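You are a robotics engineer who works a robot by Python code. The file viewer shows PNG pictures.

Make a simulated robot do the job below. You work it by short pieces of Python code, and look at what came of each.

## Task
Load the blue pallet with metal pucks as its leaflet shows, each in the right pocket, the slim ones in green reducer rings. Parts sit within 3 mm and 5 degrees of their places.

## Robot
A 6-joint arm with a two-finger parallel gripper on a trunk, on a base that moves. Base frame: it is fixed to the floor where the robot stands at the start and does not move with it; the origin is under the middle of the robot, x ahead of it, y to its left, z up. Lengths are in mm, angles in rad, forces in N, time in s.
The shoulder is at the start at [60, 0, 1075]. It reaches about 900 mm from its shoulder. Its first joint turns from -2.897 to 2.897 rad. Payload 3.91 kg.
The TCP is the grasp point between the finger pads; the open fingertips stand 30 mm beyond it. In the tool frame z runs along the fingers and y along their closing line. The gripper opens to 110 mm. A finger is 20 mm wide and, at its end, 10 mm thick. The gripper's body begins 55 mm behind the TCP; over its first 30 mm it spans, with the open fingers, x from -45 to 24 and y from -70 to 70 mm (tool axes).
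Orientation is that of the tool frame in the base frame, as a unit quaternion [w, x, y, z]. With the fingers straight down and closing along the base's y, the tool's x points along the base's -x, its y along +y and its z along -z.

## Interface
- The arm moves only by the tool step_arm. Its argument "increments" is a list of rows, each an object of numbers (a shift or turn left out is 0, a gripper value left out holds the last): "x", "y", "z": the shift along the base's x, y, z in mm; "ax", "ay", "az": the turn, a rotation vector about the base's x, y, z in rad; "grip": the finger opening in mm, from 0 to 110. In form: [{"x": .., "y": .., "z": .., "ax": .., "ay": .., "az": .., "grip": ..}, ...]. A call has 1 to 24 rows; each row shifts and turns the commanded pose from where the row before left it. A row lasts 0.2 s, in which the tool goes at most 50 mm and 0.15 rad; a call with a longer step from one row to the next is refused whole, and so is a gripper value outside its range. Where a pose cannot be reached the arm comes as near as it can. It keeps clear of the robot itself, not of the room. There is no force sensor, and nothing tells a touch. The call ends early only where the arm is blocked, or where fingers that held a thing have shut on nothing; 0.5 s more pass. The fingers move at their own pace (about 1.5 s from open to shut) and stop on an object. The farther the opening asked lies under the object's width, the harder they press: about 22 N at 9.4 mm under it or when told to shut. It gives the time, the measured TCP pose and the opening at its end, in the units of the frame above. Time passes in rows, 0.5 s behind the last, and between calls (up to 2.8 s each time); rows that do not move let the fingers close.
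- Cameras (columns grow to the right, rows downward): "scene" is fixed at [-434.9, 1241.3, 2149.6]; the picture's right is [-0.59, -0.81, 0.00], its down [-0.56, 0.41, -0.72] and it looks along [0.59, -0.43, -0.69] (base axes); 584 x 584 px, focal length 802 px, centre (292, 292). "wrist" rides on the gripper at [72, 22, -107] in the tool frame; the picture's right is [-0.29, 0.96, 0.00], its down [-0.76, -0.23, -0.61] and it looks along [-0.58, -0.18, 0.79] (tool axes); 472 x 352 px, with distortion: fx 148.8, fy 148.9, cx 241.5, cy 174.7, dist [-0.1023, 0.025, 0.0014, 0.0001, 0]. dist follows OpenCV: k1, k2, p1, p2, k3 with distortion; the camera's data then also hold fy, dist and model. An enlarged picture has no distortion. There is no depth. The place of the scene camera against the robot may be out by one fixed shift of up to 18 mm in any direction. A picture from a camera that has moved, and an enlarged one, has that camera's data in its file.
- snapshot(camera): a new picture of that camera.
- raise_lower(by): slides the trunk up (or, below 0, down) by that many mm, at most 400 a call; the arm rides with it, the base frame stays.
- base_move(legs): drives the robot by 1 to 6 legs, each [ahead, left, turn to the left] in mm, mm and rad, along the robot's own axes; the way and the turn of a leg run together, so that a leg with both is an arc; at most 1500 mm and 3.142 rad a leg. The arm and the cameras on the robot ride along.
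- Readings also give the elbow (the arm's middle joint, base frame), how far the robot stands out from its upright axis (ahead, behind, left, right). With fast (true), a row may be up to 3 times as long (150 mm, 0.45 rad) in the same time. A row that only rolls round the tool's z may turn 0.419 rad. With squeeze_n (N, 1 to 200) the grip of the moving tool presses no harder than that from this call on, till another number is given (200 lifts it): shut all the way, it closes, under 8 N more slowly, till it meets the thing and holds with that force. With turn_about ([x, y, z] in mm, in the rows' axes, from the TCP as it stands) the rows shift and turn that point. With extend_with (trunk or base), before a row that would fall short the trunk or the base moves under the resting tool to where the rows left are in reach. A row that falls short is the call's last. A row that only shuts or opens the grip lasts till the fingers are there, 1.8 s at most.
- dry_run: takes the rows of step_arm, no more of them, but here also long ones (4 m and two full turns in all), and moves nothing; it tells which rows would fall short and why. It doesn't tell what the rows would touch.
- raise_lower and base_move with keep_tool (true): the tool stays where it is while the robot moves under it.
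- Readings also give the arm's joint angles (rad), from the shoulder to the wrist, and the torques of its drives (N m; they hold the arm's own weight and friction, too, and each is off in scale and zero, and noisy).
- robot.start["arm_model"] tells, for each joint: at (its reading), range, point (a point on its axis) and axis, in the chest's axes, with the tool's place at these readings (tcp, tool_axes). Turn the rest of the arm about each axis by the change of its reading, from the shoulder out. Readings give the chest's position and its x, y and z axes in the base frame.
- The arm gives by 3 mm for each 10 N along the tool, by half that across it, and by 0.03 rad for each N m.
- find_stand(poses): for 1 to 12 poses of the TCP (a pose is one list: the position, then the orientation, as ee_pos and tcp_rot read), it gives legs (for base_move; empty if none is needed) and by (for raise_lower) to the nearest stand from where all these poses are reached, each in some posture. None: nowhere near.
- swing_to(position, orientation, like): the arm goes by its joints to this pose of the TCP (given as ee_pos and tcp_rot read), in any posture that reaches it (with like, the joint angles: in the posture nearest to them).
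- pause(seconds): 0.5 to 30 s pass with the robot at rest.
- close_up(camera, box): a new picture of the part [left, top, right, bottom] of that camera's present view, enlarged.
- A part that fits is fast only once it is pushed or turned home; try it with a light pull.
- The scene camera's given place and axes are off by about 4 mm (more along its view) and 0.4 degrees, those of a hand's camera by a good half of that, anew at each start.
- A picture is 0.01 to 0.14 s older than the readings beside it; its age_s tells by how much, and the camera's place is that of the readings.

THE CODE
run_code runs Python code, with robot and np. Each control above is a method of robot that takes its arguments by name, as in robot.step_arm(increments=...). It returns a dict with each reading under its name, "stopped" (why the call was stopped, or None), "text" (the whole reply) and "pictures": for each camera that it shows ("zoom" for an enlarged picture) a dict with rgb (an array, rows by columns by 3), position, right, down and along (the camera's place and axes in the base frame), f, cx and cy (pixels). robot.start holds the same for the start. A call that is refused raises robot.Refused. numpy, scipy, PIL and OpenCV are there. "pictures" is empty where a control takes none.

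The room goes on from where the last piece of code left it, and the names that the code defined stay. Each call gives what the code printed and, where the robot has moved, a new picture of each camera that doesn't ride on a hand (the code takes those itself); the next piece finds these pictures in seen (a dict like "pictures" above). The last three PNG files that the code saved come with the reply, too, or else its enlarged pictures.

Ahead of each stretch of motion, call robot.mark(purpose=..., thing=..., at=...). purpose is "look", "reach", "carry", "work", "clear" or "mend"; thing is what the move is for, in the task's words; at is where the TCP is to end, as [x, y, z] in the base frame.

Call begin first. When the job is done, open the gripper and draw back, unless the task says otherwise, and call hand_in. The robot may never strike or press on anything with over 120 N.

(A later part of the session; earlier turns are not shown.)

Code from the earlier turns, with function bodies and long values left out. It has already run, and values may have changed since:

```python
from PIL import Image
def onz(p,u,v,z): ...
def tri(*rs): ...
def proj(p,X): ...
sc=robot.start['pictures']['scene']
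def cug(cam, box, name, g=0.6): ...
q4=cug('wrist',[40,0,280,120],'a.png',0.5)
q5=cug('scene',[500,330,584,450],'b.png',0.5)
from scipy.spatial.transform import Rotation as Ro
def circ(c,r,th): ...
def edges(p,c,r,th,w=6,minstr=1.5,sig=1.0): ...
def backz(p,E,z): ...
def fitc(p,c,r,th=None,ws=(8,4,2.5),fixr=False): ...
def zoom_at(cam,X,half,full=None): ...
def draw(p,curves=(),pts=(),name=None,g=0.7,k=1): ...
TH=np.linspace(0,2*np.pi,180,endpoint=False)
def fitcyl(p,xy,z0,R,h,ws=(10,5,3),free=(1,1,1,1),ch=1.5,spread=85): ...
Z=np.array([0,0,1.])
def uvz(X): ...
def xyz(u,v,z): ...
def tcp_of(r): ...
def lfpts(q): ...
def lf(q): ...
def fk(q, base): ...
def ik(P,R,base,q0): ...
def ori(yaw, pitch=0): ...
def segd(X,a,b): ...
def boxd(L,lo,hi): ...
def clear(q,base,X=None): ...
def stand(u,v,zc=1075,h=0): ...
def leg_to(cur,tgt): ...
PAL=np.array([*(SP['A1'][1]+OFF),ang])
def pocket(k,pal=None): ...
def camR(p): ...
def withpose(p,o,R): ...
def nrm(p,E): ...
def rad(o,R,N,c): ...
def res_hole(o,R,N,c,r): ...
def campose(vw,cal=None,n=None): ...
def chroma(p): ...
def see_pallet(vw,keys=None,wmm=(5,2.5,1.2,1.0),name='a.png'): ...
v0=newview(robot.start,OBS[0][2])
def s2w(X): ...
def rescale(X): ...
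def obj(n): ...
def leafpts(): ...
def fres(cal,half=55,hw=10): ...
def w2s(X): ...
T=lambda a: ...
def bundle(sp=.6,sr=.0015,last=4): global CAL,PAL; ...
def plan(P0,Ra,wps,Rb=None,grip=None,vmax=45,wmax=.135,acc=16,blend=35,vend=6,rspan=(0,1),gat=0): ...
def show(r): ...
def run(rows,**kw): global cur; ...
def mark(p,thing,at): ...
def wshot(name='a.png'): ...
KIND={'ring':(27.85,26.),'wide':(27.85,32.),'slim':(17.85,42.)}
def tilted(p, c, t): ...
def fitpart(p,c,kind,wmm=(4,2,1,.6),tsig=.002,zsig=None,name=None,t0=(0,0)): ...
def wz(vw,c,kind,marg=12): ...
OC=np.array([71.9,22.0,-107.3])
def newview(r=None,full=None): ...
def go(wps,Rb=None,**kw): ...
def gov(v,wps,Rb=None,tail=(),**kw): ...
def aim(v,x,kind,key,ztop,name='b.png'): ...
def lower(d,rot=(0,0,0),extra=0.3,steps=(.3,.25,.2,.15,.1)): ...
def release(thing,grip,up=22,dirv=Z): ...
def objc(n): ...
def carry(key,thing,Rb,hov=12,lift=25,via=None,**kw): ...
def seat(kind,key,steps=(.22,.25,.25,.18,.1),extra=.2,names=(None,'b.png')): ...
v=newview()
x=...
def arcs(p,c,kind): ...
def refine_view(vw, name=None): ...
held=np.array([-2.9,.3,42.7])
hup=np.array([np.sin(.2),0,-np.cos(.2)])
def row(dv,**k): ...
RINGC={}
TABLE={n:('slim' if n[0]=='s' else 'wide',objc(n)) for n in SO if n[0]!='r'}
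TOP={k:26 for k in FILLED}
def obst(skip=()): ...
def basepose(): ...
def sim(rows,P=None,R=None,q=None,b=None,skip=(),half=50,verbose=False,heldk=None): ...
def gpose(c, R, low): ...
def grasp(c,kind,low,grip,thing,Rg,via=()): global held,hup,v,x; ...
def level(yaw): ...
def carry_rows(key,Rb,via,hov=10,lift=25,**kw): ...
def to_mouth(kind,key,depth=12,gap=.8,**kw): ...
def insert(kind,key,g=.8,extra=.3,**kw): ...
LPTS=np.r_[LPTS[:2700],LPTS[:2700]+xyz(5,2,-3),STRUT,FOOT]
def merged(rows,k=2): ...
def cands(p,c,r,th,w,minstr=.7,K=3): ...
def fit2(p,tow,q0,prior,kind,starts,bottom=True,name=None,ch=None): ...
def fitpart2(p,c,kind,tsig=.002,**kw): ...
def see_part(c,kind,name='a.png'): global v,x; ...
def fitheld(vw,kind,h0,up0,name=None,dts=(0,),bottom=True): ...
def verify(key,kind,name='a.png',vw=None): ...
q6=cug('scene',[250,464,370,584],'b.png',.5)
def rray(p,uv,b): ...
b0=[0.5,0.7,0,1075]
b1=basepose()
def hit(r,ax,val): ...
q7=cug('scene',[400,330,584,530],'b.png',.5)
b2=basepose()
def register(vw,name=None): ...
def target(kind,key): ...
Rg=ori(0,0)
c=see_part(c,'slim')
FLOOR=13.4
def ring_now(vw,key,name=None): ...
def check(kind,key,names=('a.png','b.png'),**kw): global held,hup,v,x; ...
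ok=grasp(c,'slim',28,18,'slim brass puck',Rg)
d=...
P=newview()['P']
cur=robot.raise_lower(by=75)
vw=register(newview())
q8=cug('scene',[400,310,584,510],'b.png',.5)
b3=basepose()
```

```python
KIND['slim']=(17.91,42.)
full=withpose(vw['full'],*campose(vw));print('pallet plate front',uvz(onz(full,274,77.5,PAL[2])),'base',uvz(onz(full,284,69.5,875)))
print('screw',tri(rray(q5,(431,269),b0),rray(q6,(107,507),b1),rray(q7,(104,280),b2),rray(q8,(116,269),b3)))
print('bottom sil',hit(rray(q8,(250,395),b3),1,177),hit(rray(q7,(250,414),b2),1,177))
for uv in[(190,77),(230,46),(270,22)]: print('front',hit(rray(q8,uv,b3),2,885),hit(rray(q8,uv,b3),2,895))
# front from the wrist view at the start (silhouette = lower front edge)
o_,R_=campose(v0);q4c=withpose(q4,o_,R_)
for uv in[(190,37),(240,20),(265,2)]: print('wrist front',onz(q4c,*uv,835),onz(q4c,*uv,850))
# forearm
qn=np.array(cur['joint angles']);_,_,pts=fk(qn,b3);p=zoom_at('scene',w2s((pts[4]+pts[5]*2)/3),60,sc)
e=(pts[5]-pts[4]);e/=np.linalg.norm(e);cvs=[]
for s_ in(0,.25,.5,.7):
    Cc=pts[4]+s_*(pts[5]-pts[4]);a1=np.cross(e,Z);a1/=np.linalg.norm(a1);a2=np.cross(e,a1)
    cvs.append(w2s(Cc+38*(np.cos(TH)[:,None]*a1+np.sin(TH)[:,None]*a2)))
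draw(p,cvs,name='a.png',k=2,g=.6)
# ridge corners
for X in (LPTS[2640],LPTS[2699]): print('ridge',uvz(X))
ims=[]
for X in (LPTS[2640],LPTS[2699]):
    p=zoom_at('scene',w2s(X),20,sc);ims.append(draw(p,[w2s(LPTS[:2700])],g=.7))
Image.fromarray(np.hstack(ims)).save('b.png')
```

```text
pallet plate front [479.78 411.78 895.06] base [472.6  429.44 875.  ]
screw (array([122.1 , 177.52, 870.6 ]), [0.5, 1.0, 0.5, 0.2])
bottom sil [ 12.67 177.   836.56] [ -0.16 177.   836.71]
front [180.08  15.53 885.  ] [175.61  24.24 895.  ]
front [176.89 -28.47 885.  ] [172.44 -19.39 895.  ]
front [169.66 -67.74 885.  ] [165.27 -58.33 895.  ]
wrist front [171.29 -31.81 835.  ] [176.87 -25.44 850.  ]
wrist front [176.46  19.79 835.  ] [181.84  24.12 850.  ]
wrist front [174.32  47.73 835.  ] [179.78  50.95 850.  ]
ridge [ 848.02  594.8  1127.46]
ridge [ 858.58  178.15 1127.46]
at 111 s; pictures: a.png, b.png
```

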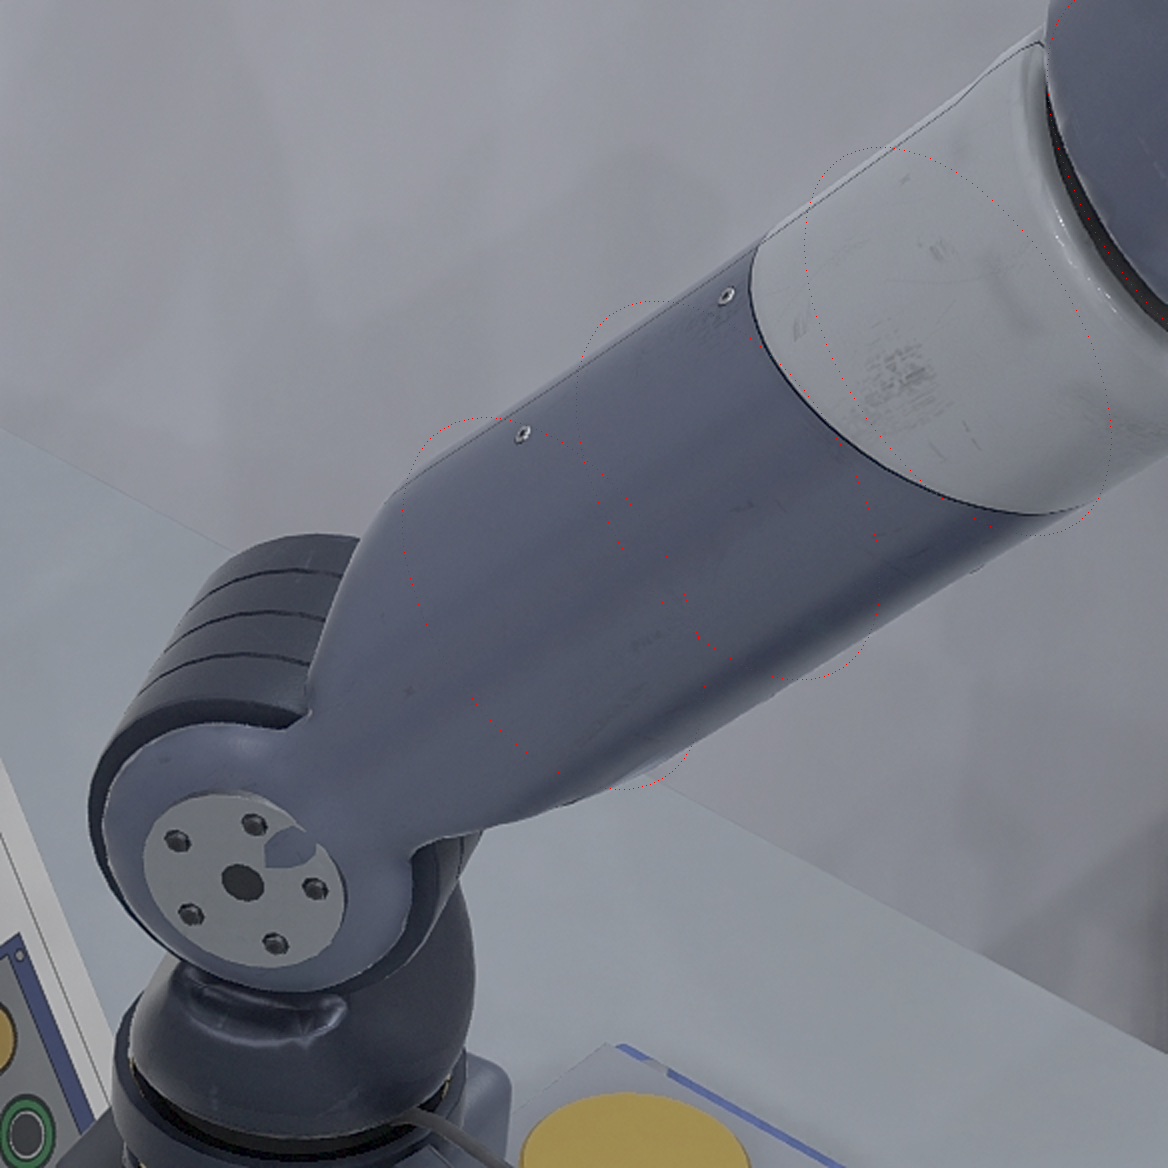

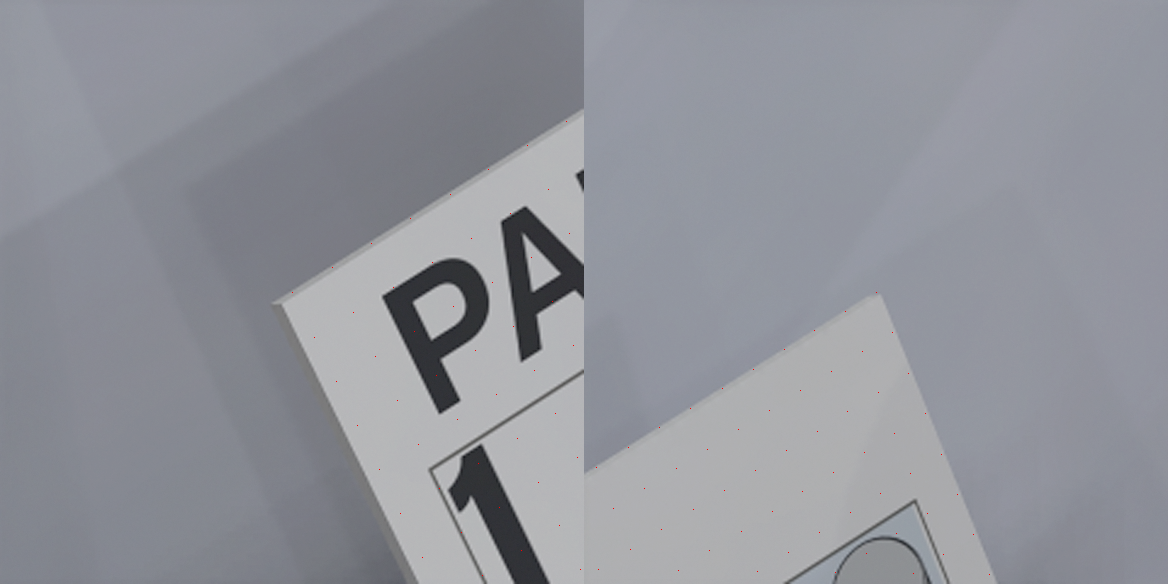

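```python
vw=newview()
def probe(xr,zz,yaw=165,pitch=-100):
    seq=[(xyz(169+420,244,1000),ori(yaw/2,0)),(xyz(169+420,244,900),ori(yaw,0)),(xyz(169+260,244,zz-20),ori(yaw,pitch)),(xyz(169+xr,244,zz),ori(yaw,pitch))]
    P,R=vw['P'],vw['Rt'];rows=[]
    for X,Rr in seq:
        w=Ro.from_matrix(Rr@R.T).as_rotvec();rows.append(row(X-P,ax=float(w[0]),ay=float(w[1]),az=float(w[2])));P,R=X,Rr
    return robot.dry_run(increments=rows)['text']
for xr,zz in[(80,800),(80,830),(80,845),(80,860),(80,875),(80,900),(40,845),(0,845)]:
    try: print(xr,zz,probe(xr,zz))
    except Exception as e: print(xr,zz,'ERR',e)
```

```text
80 800 would fall short: row 3, 4 (row 3: joint 6 at its end (1 is at the shoulder); short by 135.0 mm and 1.169 rad; no clear posture reaches the last pose from here; it does with the base 71.0 mm ahead and 71.0 to the left; it does with the tool turned by [0.087, 0.367, 0.367] rad about the base axes; with extend_with the robot looks for a place from which the rows are in reach)
80 830 would fall short: row 3, 4 (row 3: joint 6 at its end (1 is at the shoulder); short by 119.0 mm and 1.117 rad; no clear posture reaches the last pose from here; it does with the base 71.0 mm ahead and 71.0 to the left; it does with the tool turned by [0.087, 0.367, 0.367] rad about the base axes; with extend_with the robot looks for a place from which the rows are in reach)
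80 845 would fall short: row 3, 4 (row 3: joint 6 at its end (1 is at the shoulder); short by 114.0 mm and 1.117 rad; no clear posture reaches the last pose from here; it does with the base 100.0 mm ahead and 0.0 to the left; it does with the tool turned by [0.087, 0.367, 0.367] rad about the base axes; with extend_with the robot looks for a place from which the rows are in reach)
80 860 would fall short: row 3, 4 (row 3: joint 6 at its end (1 is at the shoulder); short by 110.0 mm and 1.117 rad; no clear posture reaches the last pose from here; it does with the base 71.0 mm ahead and 71.0 to the left; it does with the tool turned by [0.087, 0.367, 0.367] rad about the base axes; with extend_with the robot looks for a place from which the rows are in reach)
80 875 would fall short: row 3, 4 (row 3: joint 6 at its end (1 is at the shoulder); short by 107.0 mm and 1.117 rad; no clear posture reaches the last pose from here; it does with the base -71.0 mm ahead and -71.0 to the left; with extend_with the robot looks for a place from which the rows are in reach)
80 900 would fall short: row 3, 4 (row 3: joint 6 at its end (1 is at the shoulder); short by 104.0 mm and 1.117 rad; no clear posture reaches the last pose from here; it does with the base 0.0 mm ahead and 200.0 to the left; with extend_with the robot looks for a place from which the rows are in reach)
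40 845 would fall short: row 3, 4 (row 3: joint 6 at its end (1 is at the shoulder); short by 114.0 mm and 1.117 rad; no clear posture reaches the last pose from here; it does with the base 71.0 mm ahead and 71.0 to the left; it does with the tool turned by [-0.087, 0.0, -0.524] rad about the base axes; with extend_with the robot looks for a place from which the rows are in reach)
0 845 would fall short: row 3, 4 (row 3: joint 6 at its end (1 is at the shoulder); short by 114.0 mm and 1.117 rad; no clear posture reaches the last pose from here; it does with the base 71.0 mm ahead and 71.0 to the left; it does with the tool turned by [-0.017, 0.192, -0.175] rad about the base axes; with extend_with the robot looks for a place from which the rows are in reach)
at 111 s; pictures: scene
```

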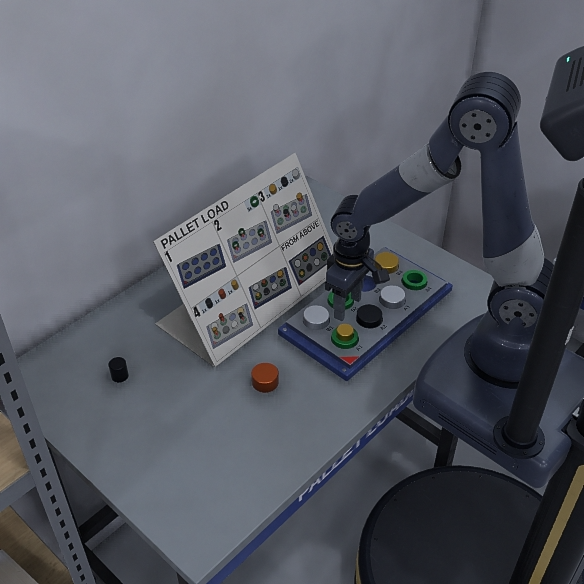

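```python
b=basepose();st3=stand(295,368,1150,0.005);L=leg_to([120.3,273.0,b[2]],st3);L[2]=0.;print(L)
c=TABLE['sblk'][1];mark('reach','slim black puck',c+58*Z)
cur=robot.base_move(legs=[L]);print(cur['text']);print(uvz(cur['chest position']))
wshot('a.png')
Rg=ori(15,0);G=gpose(c,Rg,28);H=G+30*Z
vw=newview();rows=plan(vw['P'],vw['Rt'],[xyz(690,710,990),H],Rg,blend=110,rspan=(0,.9),grip=58)
sim(rows+[row([0,0,-30])],skip=['sblk'],half=45);print(robot.dry_run(increments=rows+[row([0,0,-30])])['text'])
```

```text
[126.06895406703248, 121.86679930985257, 0.0]
time: 112.7
ee_pos: [557.6, 602.7, 1017.3]
tcp_rot: [0.0, -0.18, 0.984, -0.001]
opening: 56.2
joint angles: [-0.361, 0.44, 0.0, 1.976, 0.0, 0.73, 0.197]
joint torques: [-0.99, -10.52, -0.82, -3.96, 0.03, 0.02, 0.07]
elbow: [388.5, 496.8, 1492.2]
trunk travel left (down, up): [-590.0, 0.0]
robot x, y, heading: [218.1, 413.3, 0.201]
stands out: [424.0, 296.0, 296.0, 296.0]
chest position: [220.6, 417.6, 1149.6]
chest axes: [[0.9808, 0.1951, 0.0], [-0.1951, 0.9808, -0.0002], [-0.0001, 0.0002, 1.0]]
[ 295.42  368.49 1149.6 ]
12 rows; ik err 0.0 max dq 0.16 end q [-0.67  1.18  0.    0.9  -0.    1.06  0.41]
{'leaf/body': (46, 5), 'leaf/fing': (44, 4)}
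every row is in reach
at 113 s; pictures: scene, a.png
```

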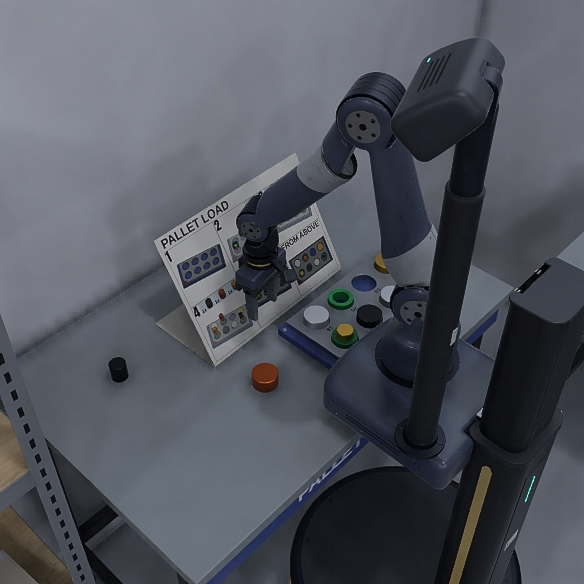

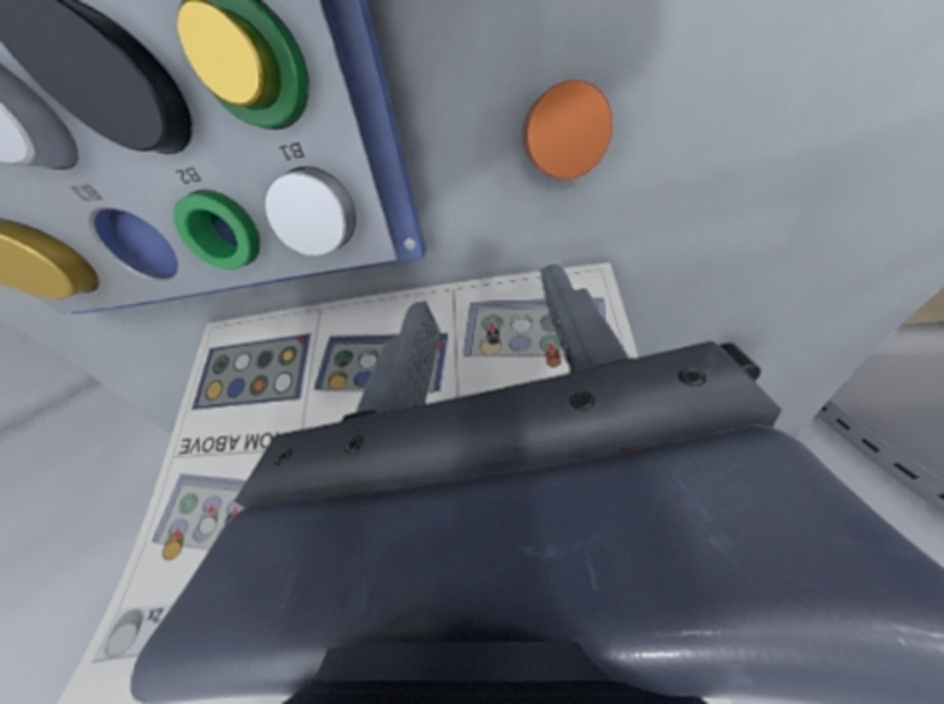

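```python
full=withpose(vw['full'],*campose(vw));print('board corners',uvz(onz(full,305,131,866)),uvz(onz(full,103.5,162,866)))
pts_=proj(full,LPTS[59:2700:60*6]);print(pts_)
run(rows);c=see_part(c,'slim')
```

```text
board corners [697.8  593.57 866.  ] [709.99 171.32 866.  ]
[[104.13 161.23]
 [ 98.41 178.73]
 [ 92.3  198.12]
 [ 85.62 219.67]
 [ 77.88 243.87]
 [ 67.91 271.9 ]
 [ 52.82 306.8 ]
 [ 25.68 356.69]]
t 115.9 P [670.1, 891.2, 949.3] q [0.001, -0.221, 0.975, -0.001] open 59.2 J [-0.672, 1.133, 0.0, 0.899, -0.002, 1.108, 0.424] T [-0.66, -23.3, -0.98, -5.42, 0.04, 0.08, 0.01] chest [221.3, 418.5, 1149.4]  
slim fit [669.45 888.21 860.64] tilt mrad [0.15 0.12] in 111/128 rms 0.04
slim fit2 [669.57 888.23 860.28] tilt mrad [0.13 0.76] in 187/230 rms 0.042
moved [-0.7   0.17 -1.28] TCP [669.48 890.37 947.33]
at 116 s; pictures: scene, a.png
```

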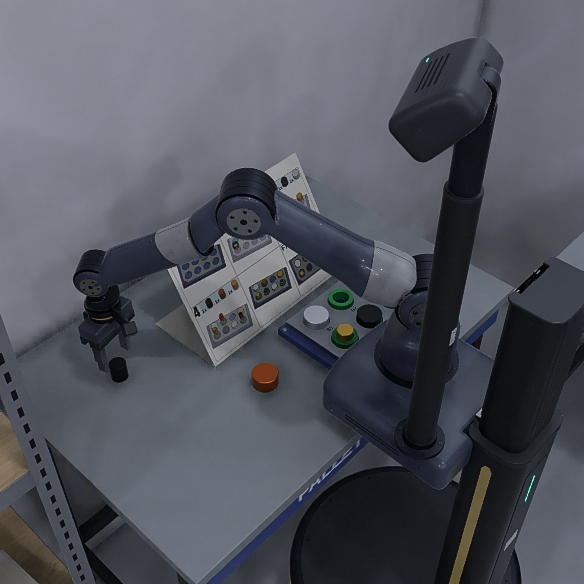

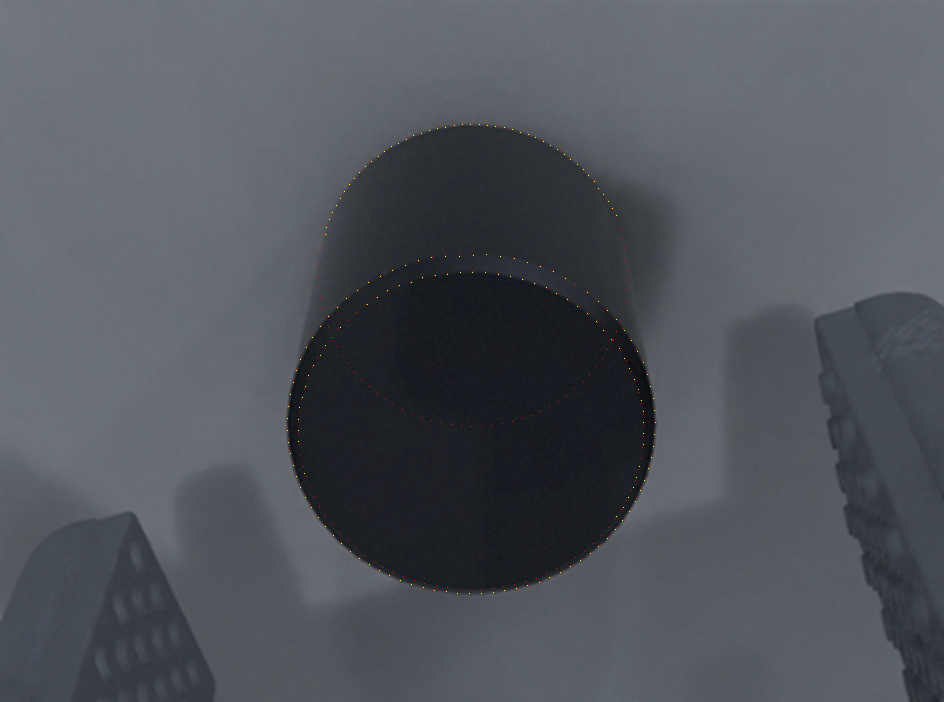

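```python
ok=grasp(c,'slim',28.5,18,'slim black puck',Rg);print(ok)
P=v['P'];rows,H=carry_rows('A4',level(-10),[np.r_[P[:2],975],xyz(660,690,1005),xyz(635,250,1005)],hov=23,lift=24,blend=90,acc=16,vmax=48)
sim(rows,skip=['sblk'],half=32,heldk='slim');print(robot.dry_run(increments=merged(rows)+[row([0,0,-37])])['text'])
```

```text
slim fit [669.61 888.2  860.38] tilt mrad [0.08 0.29] in 113/129 rms 0.04
slim fit2 [669.57 888.21 860.29] tilt mrad [0.36 0.72] in 194/229 rms 0.049
moved [ 0.   -0.02  0.01] TCP [669.48 890.37 947.33]
4 rows
t 117.6 P [670.4, 888.5, 920.3] q [0.001, -0.221, 0.975, -0.001] open 35.7 J [-0.67, 1.176, 0.0, 0.906, -0.002, 1.059, 0.422] T [-0.86, -23.31, -0.92, -5.01, 0.1, -0.1, 0.02] chest [221.3, 418.4, 1149.5]  
slim fit2 [670.01 888.24 863.54] tilt mrad [ 18.78 -46.8 ] in 144/230 rms 0.080
turned -50.3
held [ 0.06  0.75 54.99]
True
20 rows; ik err 0.0 max dq 0.19 end q [ 0.92  0.55  0.    2.02 -0.06  0.61 -0.69]
{'leaf/body': (57, 4), 'leaf/held': (66, 6), 'parts/fing': (33, 19), 'parts/held': (9, 19)}
every row is in reach
at 118 s; pictures: scene, c.png
```

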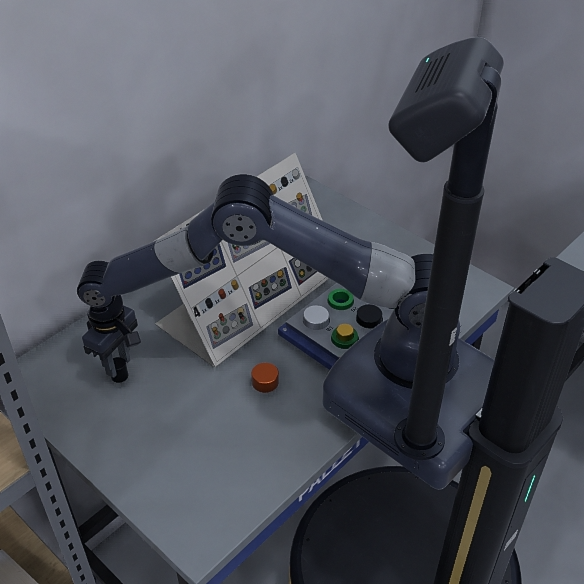

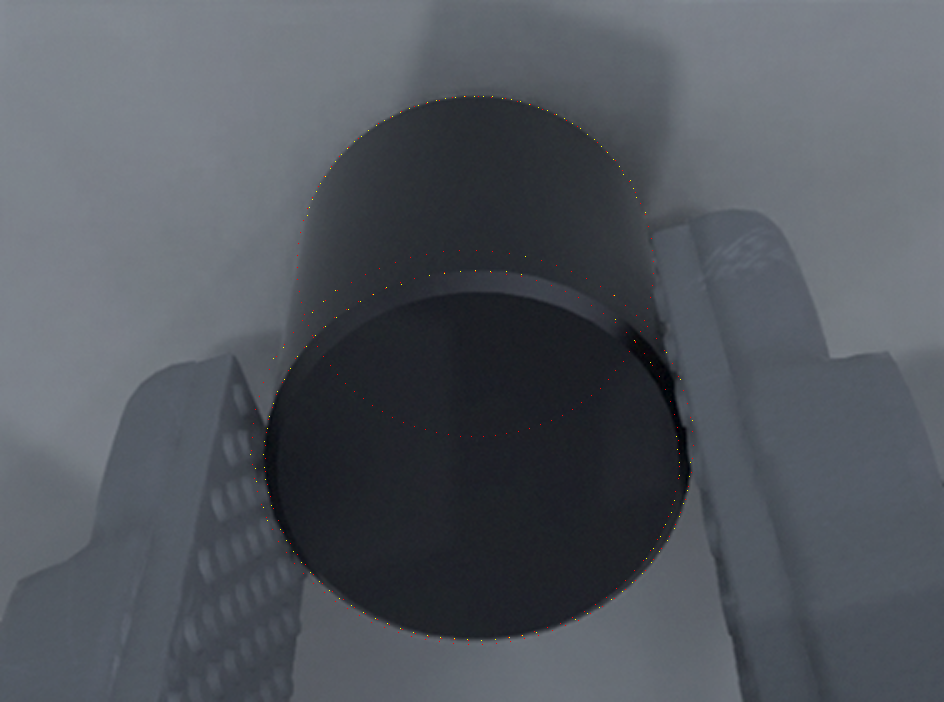

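```python
def fitheld(vw,kind,h0,up0,name=None,dts=(0,),bottom=True):
    Rt=Ro.from_rotvec(vw['n'][3:]).as_matrix()@vw['Rt'];P=vw['P']+vw['n'][:3]
    p=wz(vw,P+Rt@h0,kind,marg=7);hh=KIND[kind][1]
    def up(q): u=Rt@(Ro.from_rotvec([0,q[3],0]).apply(up0)+[0,q[4],0]);return u/np.linalg.norm(u)
    def tow(q):
        u=up(q);t=np.cross(Z,u);t*=np.arcsin(np.linalg.norm(t))/max(np.linalg.norm(t),1e-9);return np.r_[P+Rt@q[:3]-hh*u,t[:2]]
    q0=np.r_[h0+hh*up0,0,0];e=q0[:3]-OC;e/=np.linalg.norm(e)
    st=[np.r_[e*k,dt,0] for dt in dts for k in((0,-1.5,1.5) if dt==0 else (0,))]+[np.array([a,0,0,0,0.]) for a in(-2,-1,1,2)]
    q=fit2(p,tow,q0,lambda q:np.array([(q[1]-.35)/.5,(q[4]+up0[1])/.004,q[3]/.1]),kind,st,bottom,name)
    x=tow(q);print('turned',round(q[3]*1000,1));return x,(x[:3]-P)@Rt,up(q)@Rt
v=newview();h0=(c-v['P'])@v['Rt'];h0[1]=.3;x,held,hup=fitheld(v,'slim',h0,Z@v['Rt'],'c.png');print(held)
if np.linalg.norm(x[3:])<.008:
    P=v['P'];rows,H=carry_rows('A4',level(-10),[np.r_[P[:2],975],xyz(660,690,1005),xyz(635,250,1005)],hov=23,lift=24,blend=90,acc=16,vmax=48)
    mark('carry','slim black puck into the ring in A4',H-36*Z)
    run(rows);d=check('slim','A4',dts=(-.05,0,.05))
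```

```text
slim fit2 [670.85 888.3  860.06] tilt mrad [-2.35 -0.34] in 191/229 rms 0.050
turned 0.7
[-0.73  0.46 58.46]
t 122.6 P [504.6, 215.0, 977.7] q [0.001, -0.007, 1.0, 0.001] open 35.6 J [0.953, 0.513, 0.0, 2.056, 0.003, 0.571, -0.777] T [-0.75, -12.56, -0.95, -2.98, 0.02, -0.03, 0.01] chest [220.1, 416.2, 1150.1]  
rims A2:50/-0.04 A3:48/+0.00 A4:50/-0.03 B1:42/+0.02 B2:50/+0.00 B3:87/+0.02 B4:12/-0.03 n [ 0.96 -0.56  0.7 ] [ 1.4  -0.88  0.27]
ring fit2 [505.22 217.65 881.64] tilt mrad [0.02 0.04] in 120/172 rms 0.071
ring off [ -0.22   0.12 -13.41]
slim fit2 [505.13 214.72 918.89] tilt mrad [ 3.98 -1.92] in 189/230 rms 0.043
turned 1.1
to floor [  0.09   2.93 -37.24] (along closing 2.93, across -0.14) held [-0.78  0.42 58.53] was [-0.73  0.46 58.46]
at 123 s; pictures: scene, c.png, a.png, b.png
```

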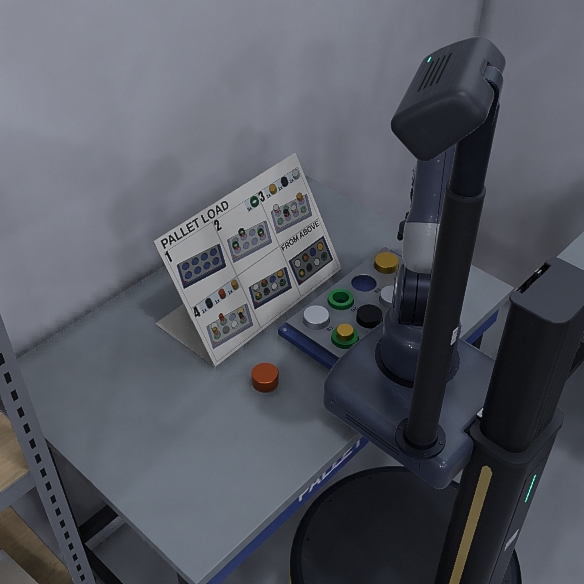

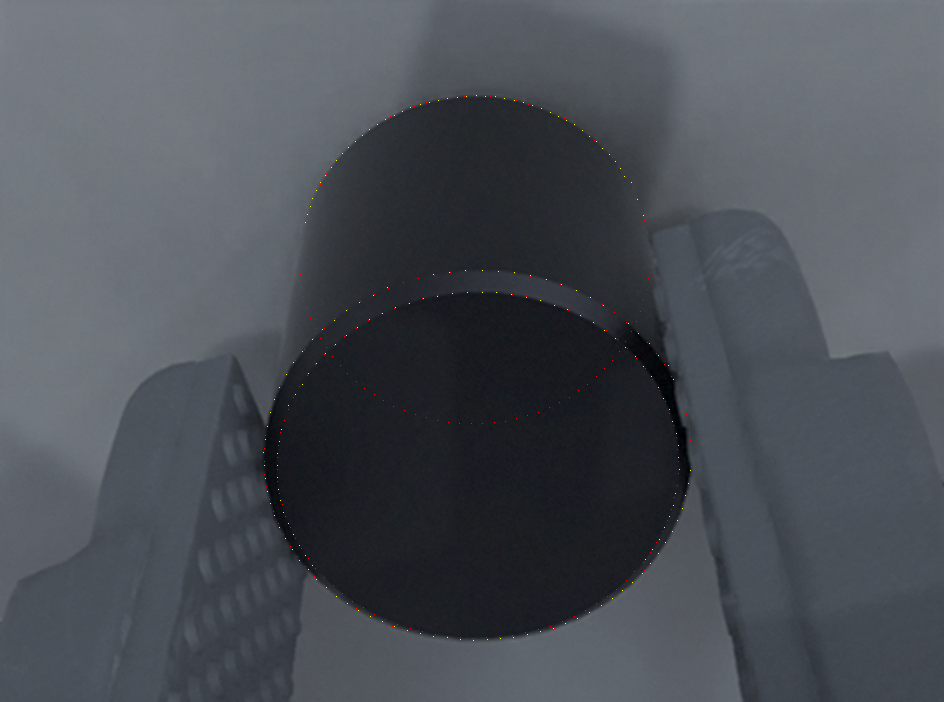

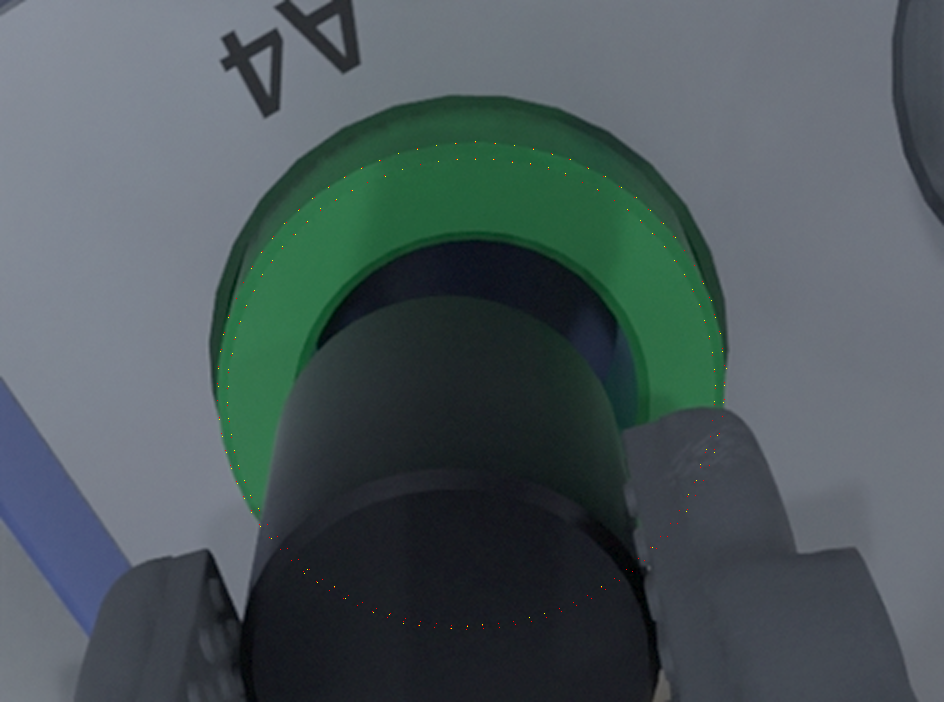

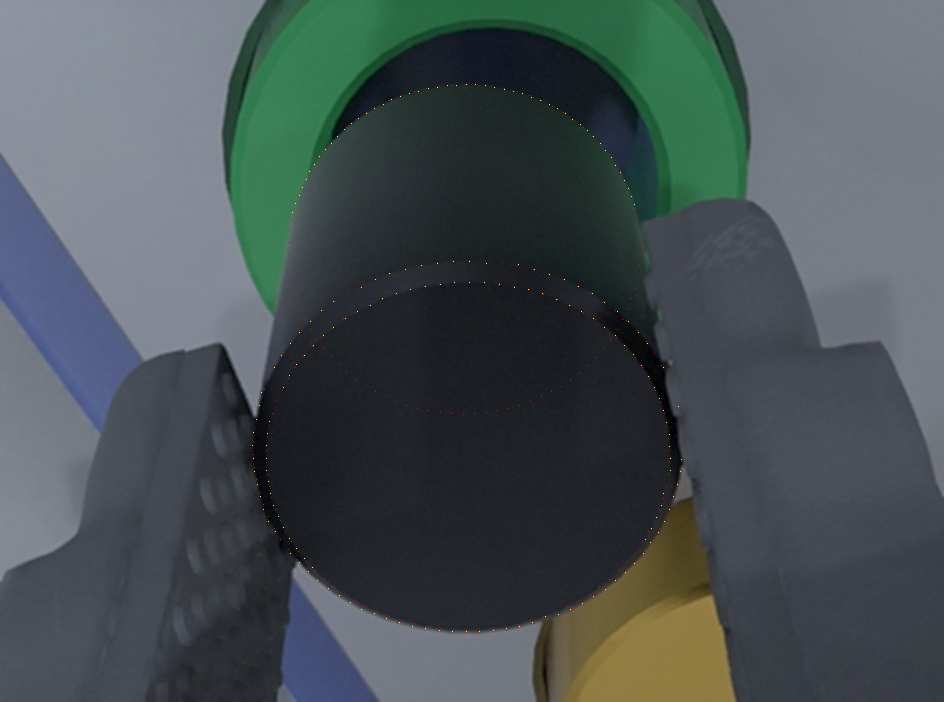

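```python
d=check('slim','A4',names=(None,None))
d=to_mouth('slim','A4',depth=26)
if np.linalg.norm(d[:2])<.7: d=insert('slim','A4',g=.6,extra=-.3)
```

```text
rims A2:50/-0.04 A3:48/+0.00 A4:50/-0.03 B1:42/+0.01 B2:50/+0.00 B3:88/+0.02 B4:12/-0.03 n [ 0.97 -0.57  0.69] [ 1.44 -0.81  0.3 ]
ring fit2 [505.23 217.65 881.67] tilt mrad [0.01 0.04] in 108/170 rms 0.060
ring off [ -0.21   0.12 -13.39]
slim fit2 [505.13 214.71 918.91] tilt mrad [ 3.95 -1.85] in 187/230 rms 0.051
turned -0.0
to floor [  0.1    2.94 -37.24] (along closing 2.94, across -0.15) held [-0.78  0.41 58.51] was [-0.78  0.42 58.53]
t 123.4 P [504.7, 218.6, 968.4] q [0.001, -0.008, 1.0, 0.001] open 35.6 J [0.942, 0.543, 0.0, 2.065, 0.003, 0.534, -0.766] T [-0.16, -13.26, -0.98, -2.6, 0.12, 0.07, -0.01] chest [220.2, 416.2, 1150.1]  
rims A2:49/-0.05 A3:48/+0.01 A4:48/-0.02 B1:38/+0.01 B2:50/+0.00 B3:87/+0.03 B4:19/-0.02 n [-0.06 -1.08  0.09] [ 0.15 -0.32  0.21]
ring fit2 [505.23 217.66 881.57] tilt mrad [ 0.09 -0.01] in 117/170 rms 0.058
ring off [ -0.2    0.13 -13.49]
slim fit2 [506.26 218.42 908.14] tilt mrad [ 4.33 -2.33] in 193/230 rms 0.055
turned -0.2
to floor [ -1.03  -0.76 -26.57] (along closing -0.74, across 1.04) held [-0.8   0.4  58.59] was [-0.78  0.41 58.51]
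at 123 s; pictures: scene, a.png
```

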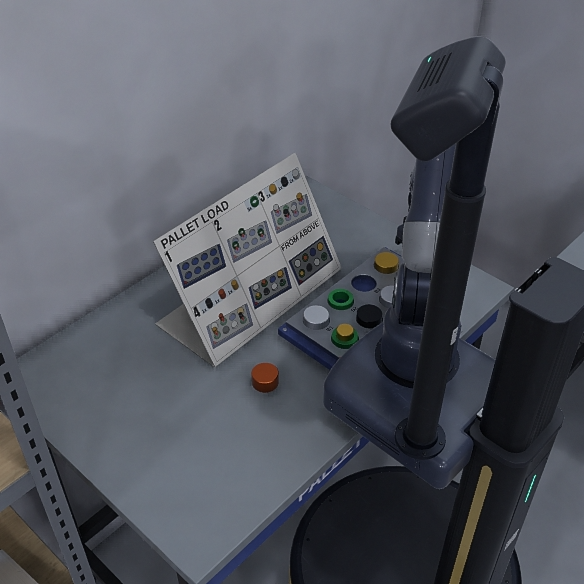

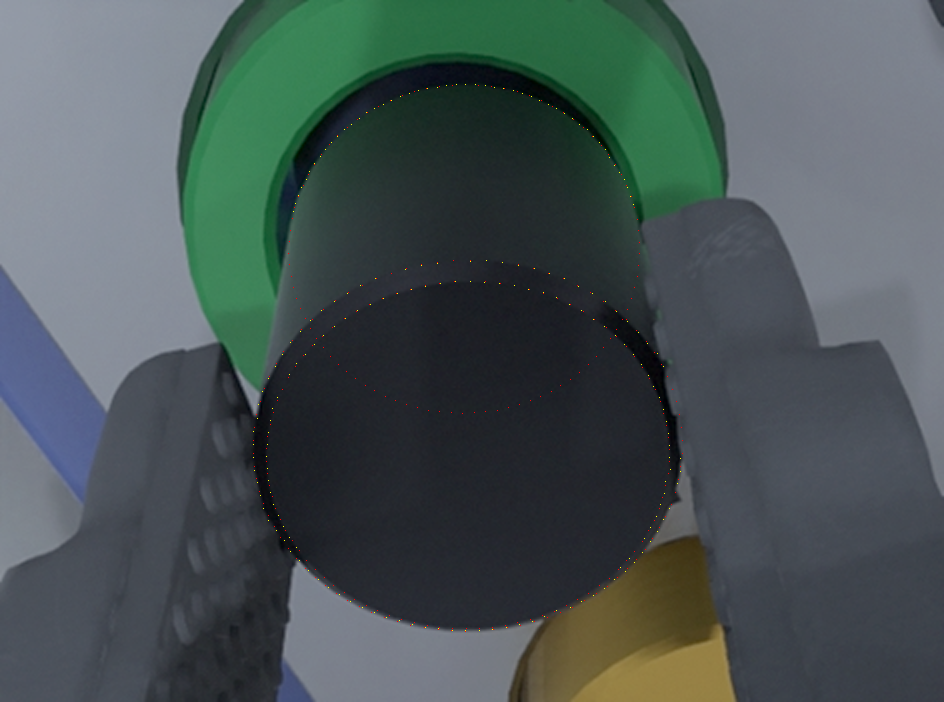

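```python
run([row([d[0]*.5,d[1]*.5,-.5])]);d=check('slim','A4',names=(None,'a.png'))
if np.linalg.norm(d[:2])<.75: d=insert('slim','A4',g=.5,extra=-.3)
```

```text
t 123.9 P [503.5, 218.7, 967.9] q [0.001, -0.007, 1.0, 0.001] open 35.6 J [0.948, 0.541, 0.0, 2.066, 0.003, 0.532, -0.771] T [-0.22, -12.85, -0.9, -2.71, 0.11, -0.04, -0.01] chest [220.1, 416.2, 1150.1]  
rims A2:49/-0.04 A3:48/+0.02 A4:48/-0.03 B1:38/+0.02 B2:50/-0.00 B3:88/+0.03 B4:19/-0.01 n [-0.03 -0.04  0.04] [ 1.17 -0.14 -0.62]
ring fit2 [505.22 217.65 881.64] tilt mrad [ 0.03 -0.04] in 103/164 rms 0.066
ring off [ -0.22   0.12 -13.42]
slim fit2 [504.78 217.95 908.34] tilt mrad [ 3.89 -1.98] in 188/230 rms 0.044
turned 0.4
to floor [  0.44  -0.29 -26.71] (along closing -0.30, across -0.43) held [-0.76  0.42 58.48] was [-0.8   0.4  58.59]
t 125.5 P [505.6, 218.0, 940.7] q [0.001, -0.007, 1.0, 0.001] open 35.6 J [0.944, 0.628, 0.0, 2.066, 0.003, 0.445, -0.768] T [-0.66, -13.5, -0.79, -2.09, 0.12, -0.07, -0.04] chest [220.2, 416.2, 1150.2]  
rims A2:50/-0.04 A3:48/+0.02 A4:43/+0.01 B2:50/+0.02 B3:55/+0.01 B4:23/-0.03 n [ 0.95 -0.23 -0.39] [ 1.76 -0.89 -0.36]
ring fit2 [505.34 217.66 881.56] tilt mrad [0.   0.08] in 99/172 rms 0.073
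ring off [ -0.09   0.13 -13.5 ]
slim fit2 [505.58 218.04 881.77] tilt mrad [2.04 2.83] in 138/180 rms 0.046
turned 4.4
to floor [-0.23 -0.38 -0.21] (along closing -0.37, across 0.24) held [-0.52  0.36 58.48] was [-0.76  0.42 58.48]
at 125 s; pictures: scene, a.png, b.png
```

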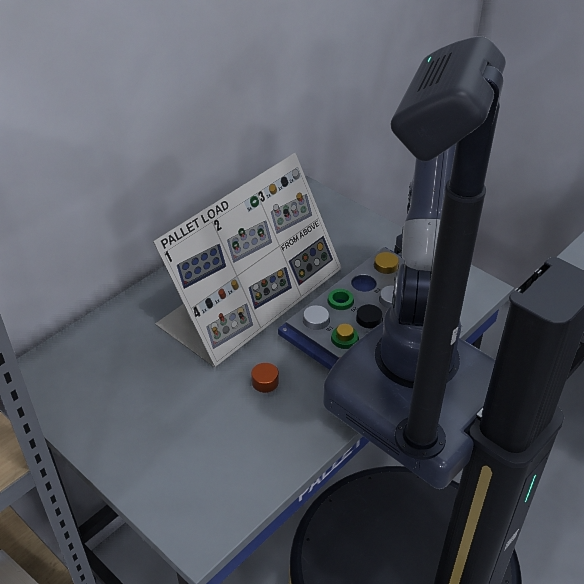

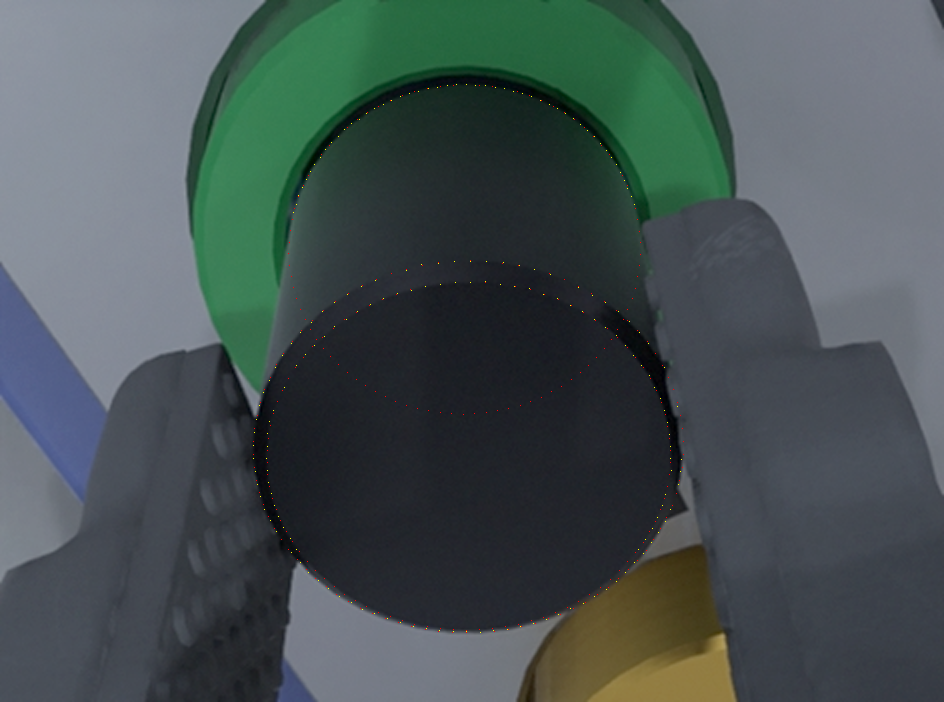

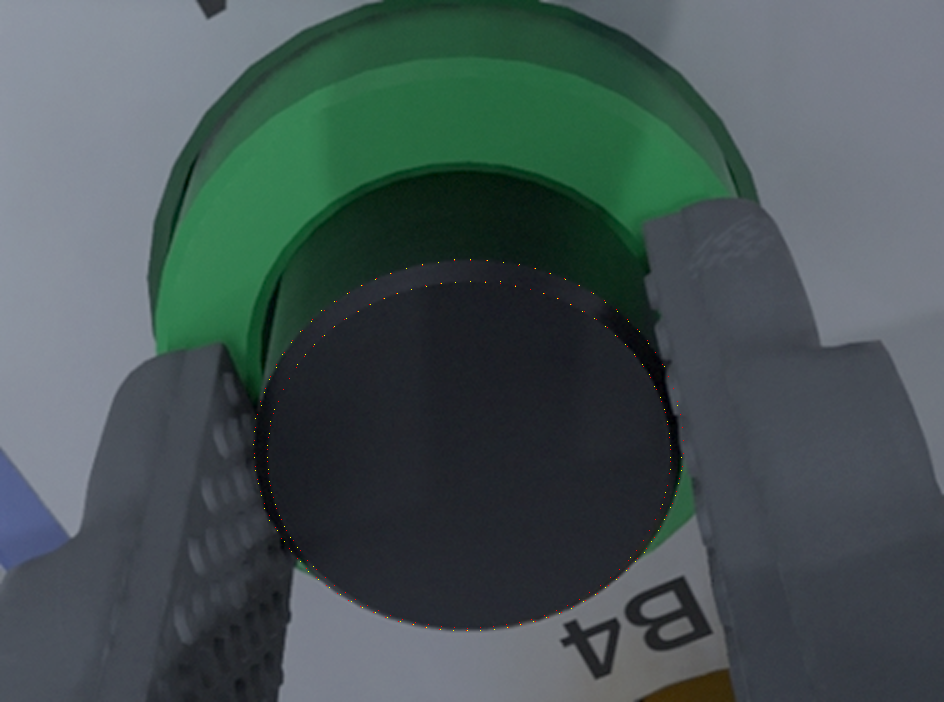

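```python
release('slim black puck in A4',56,up=28);TOP['A4']=42;TABLE.pop('sblk')
vw=register(newview());_=verify('A4','slim','a.png',vw);_=verify('A4','ring',None,vw);RINGC['B2']=verify('B2','ring',None,vw)
c=TABLE['scu'][1];Rg=ori(-15,3);G=gpose(c,Rg,30);H=G+45*Z;ug,vg,_=uvz(G);print(uvz(G))
rows=plan(vw['P'],vw['Rt'],[xyz(700,260,1215),xyz(ug,vg,1215),H],Rg,blend=75,rspan=(0,.7),grip=56,vmax=46,acc=15)
sim(rows+[row([0,0,-45])],skip=['scu'],half=44,verbose=True);print(robot.dry_run(increments=rows+[row([0,0,-45])])['text'])
```

```text
t 126.7 P [503.5, 220.0, 968.5] q [0.001, -0.007, 1.0, 0.001] open 56.3 J [0.944, 0.534, 0.0, 2.068, 0.003, 0.539, -0.766] T [-0.54, -11.28, -0.87, -2.73, 0.01, 0.06, -0.01] chest [219.8, 416.5, 1150.1]  
rims A2:49/-0.04 A3:48/+0.02 A4:49/-0.02 B1:40/+0.01 B2:50/+0.00 B3:63/+0.01 B4:38/+0.02 n [-0.12 -1.29 -0.15] [ 0.03 -0.8   0.9 ]
slim fit2 [505.95 218.01 881.36] tilt mrad [-0.17  0.01] in 144/180 rms 0.051
== A4 slim off its place by [ 0.51  0.47 -1.7 ]
ring fit2 [505.38 217.69 881.68] tilt mrad [ 0.05 -0.56] in 140/180 rms 0.054
== A4 ring off its place by [-0.06  0.15 -1.38]
ring fit2 [553.64 393.97 881.61] tilt mrad [-0.94  0.  ] in 142/180 rms 0.059
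== B2 ring off its place by [-0.26 -0.4  -1.45]
[967.78 370.05 921.78]
0 [543.13 126.3  979.15] [ 0.91  0.51  0.    2.07  0.    0.57 -0.74] 0.0
1 [ 557.14  138.24 1000.21] [ 0.85  0.44  0.    2.06  0.    0.64 -0.67] 0.0
2 [ 578.15  156.15 1031.8 ] [ 0.76  0.36  0.    2.03 -0.    0.76 -0.58] 0.0
3 [ 600.94  175.57 1066.07] [ 0.67  0.28  0.    1.98 -0.    0.89 -0.47] 0.0
4 [ 623.73  195.   1100.33] [ 0.57  0.23  0.    1.91 -0.    1.01 -0.37] 0.0
5 [ 646.52  214.42 1134.6 ] [ 0.49  0.2   0.    1.82 -0.    1.14 -0.28] 0.0
6 [ 669.75  233.92 1168.51] [ 0.4   0.19  0.    1.72 -0.    1.25 -0.19] 0.0
7 [ 699.58  254.23 1195.95] [ 0.32  0.22  0.    1.6  -0.    1.35 -0.09] 0.0
8 [ 737.14  274.23 1211.5 ] [ 0.24  0.29  0.    1.46  0.    1.42 -0.01] 0.0
9 [ 778.63  292.31 1215.  ] [0.18 0.39 0.   1.32 0.   1.47 0.07] 0.0
10 [ 820.72  309.61 1215.  ] [0.13 0.5  0.   1.17 0.01 1.51 0.12] 0.0
11 [ 862.81  326.91 1215.  ] [0.09 0.62 0.   1.   0.01 1.57 0.17] 0.0
12 [ 904.9   344.2  1214.74] [0.05 0.75 0.   0.79 0.01 1.65 0.22] 0.0
13 [ 944.57  360.51 1201.62] [0.02 0.89 0.   0.58 0.01 1.72 0.25] 0.0
14 [ 965.64  369.17 1163.49] [0.01 0.98 0.   0.54 0.01 1.68 0.26] 0.0
15 [ 967.78  370.05 1118.15] [0.01 1.   0.   0.63 0.01 1.56 0.26] 0.0
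16 [ 967.78  370.05 1072.64] [0.01 1.03 0.   0.7  0.01 1.46 0.26] 0.0
17 [ 967.78  370.05 1030.85] [0.01 1.08 0.   0.75 0.01 1.37 0.26] 0.0
18 [967.78 370.05 999.22] [0.01 1.12 0.   0.77 0.01 1.31 0.26] 0.0
19 [967.78 370.05 977.87] [0.01 1.15 0.   0.78 0.01 1.27 0.26] 0.0
20 [967.78 370.05 966.78] [0.01 1.16 0.   0.78 0.01 1.25 0.26] 0.0
21 [967.78 370.05 921.78] [0.01 1.24 0.   0.78 0.01 1.18 0.26] 0.0
22 rows; ik err 0.0 max dq 0.21 end q [0.01 1.24 0.   0.78 0.01 1.18 0.26]
{'leaf/fore': (11, 21), 'leaf/wrist': (67, 21), 'leaf/body': (66, 21), 'leaf/cam': (18, 17), 'leaf/fing': (55, 21), 'parts/fing': (25, 0)}
every row is in reach
at 127 s; pictures: scene, a.png
```

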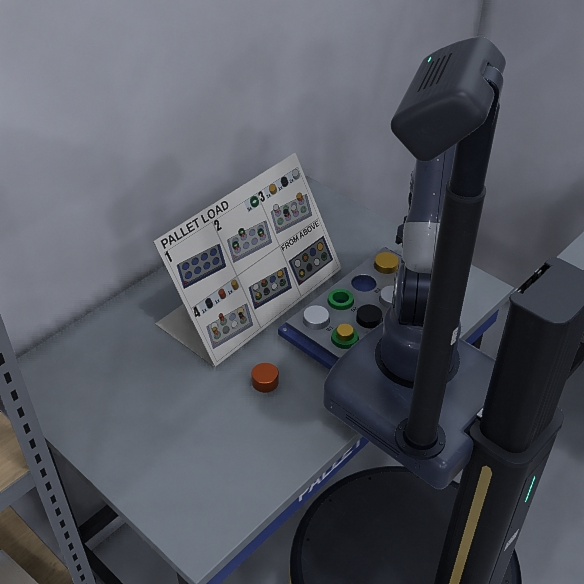

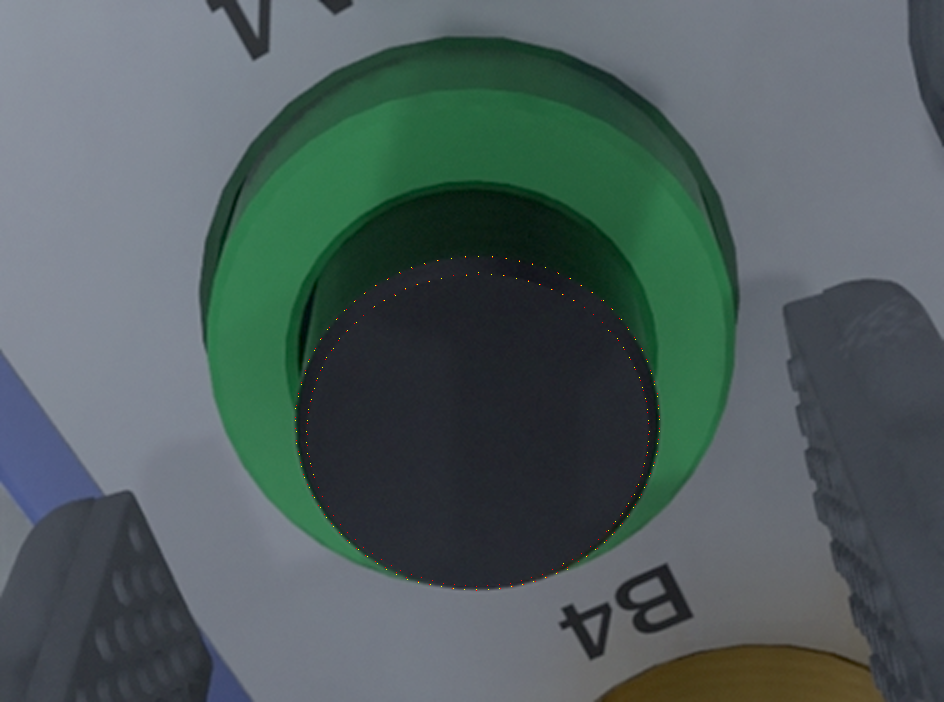

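```python
rows=plan(vw['P'],vw['Rt'],[xyz(710,260,1205),xyz(ug,vg,1205),H],Rg,blend=75,rspan=(0,.7),grip=56,vmax=40,acc=14);print(len(rows))
sim(rows,skip=['scu'],half=44)
mark('reach','slim copper puck',G)
run(rows);c=see_part(c,'slim');wshot('b.png');print(uvz(c),clear(np.array(cur['joint angles']),basepose()))
_=cug('scene',[150,100,330,280],'c.png',.7)
G=gpose(c,Rg,30);sim([row(G-v['P'])],skip=['scu'],half=44);
```

```text
23
23 rows; ik err 0.0 max dq 0.19 end q [0.01 1.16 0.   0.78 0.01 1.25 0.26]
{'leaf/fore': (44, 22), 'leaf/body': (67, 18), 'leaf/cam': (18, 19), 'leaf/fing': (47, 12), 'parts/fing': (24, 0)}
t 132.0 P [880.6, 545.9, 965.4] q [-0.025, 0.035, 0.999, 0.004] open 56.3 J [0.01, 1.157, 0.0, 0.792, 0.019, 1.239, 0.251] T [-0.35, -24.05, -0.85, -5.58, 0.05, 0.07, 0.02] chest [221.4, 418.3, 1149.3]  
slim fit [879.29 544.42 861.4 ] tilt mrad [-0.24 -0.08] in 125/130 rms 0.05
slim fit2 [879.29 544.4  861.56] tilt mrad [-1.31  0.01] in 201/230 rms 0.051
moved [-0.26 -1.65  0.26] TCP [881.2  545.45 965.59]
[966.2  368.75 861.56] {'fore': 45, 'wrist': 76, 'neck': 79, 'body': 79, 'cam': 21, 'fing': 68}
1 rows; ik err 0.0 max dq 0.07 end q [0.01 1.23 0.   0.8  0.02 1.17 0.25]
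{'leaf/fore': (12, 0), 'leaf/wrist': (66, 0), 'leaf/body': (65, 0), 'leaf/cam': (30, 0), 'leaf/fing': (54, 0), 'parts/fing': (30, 0)}
at 132 s; pictures: scene, a.png, b.png, c.png
```

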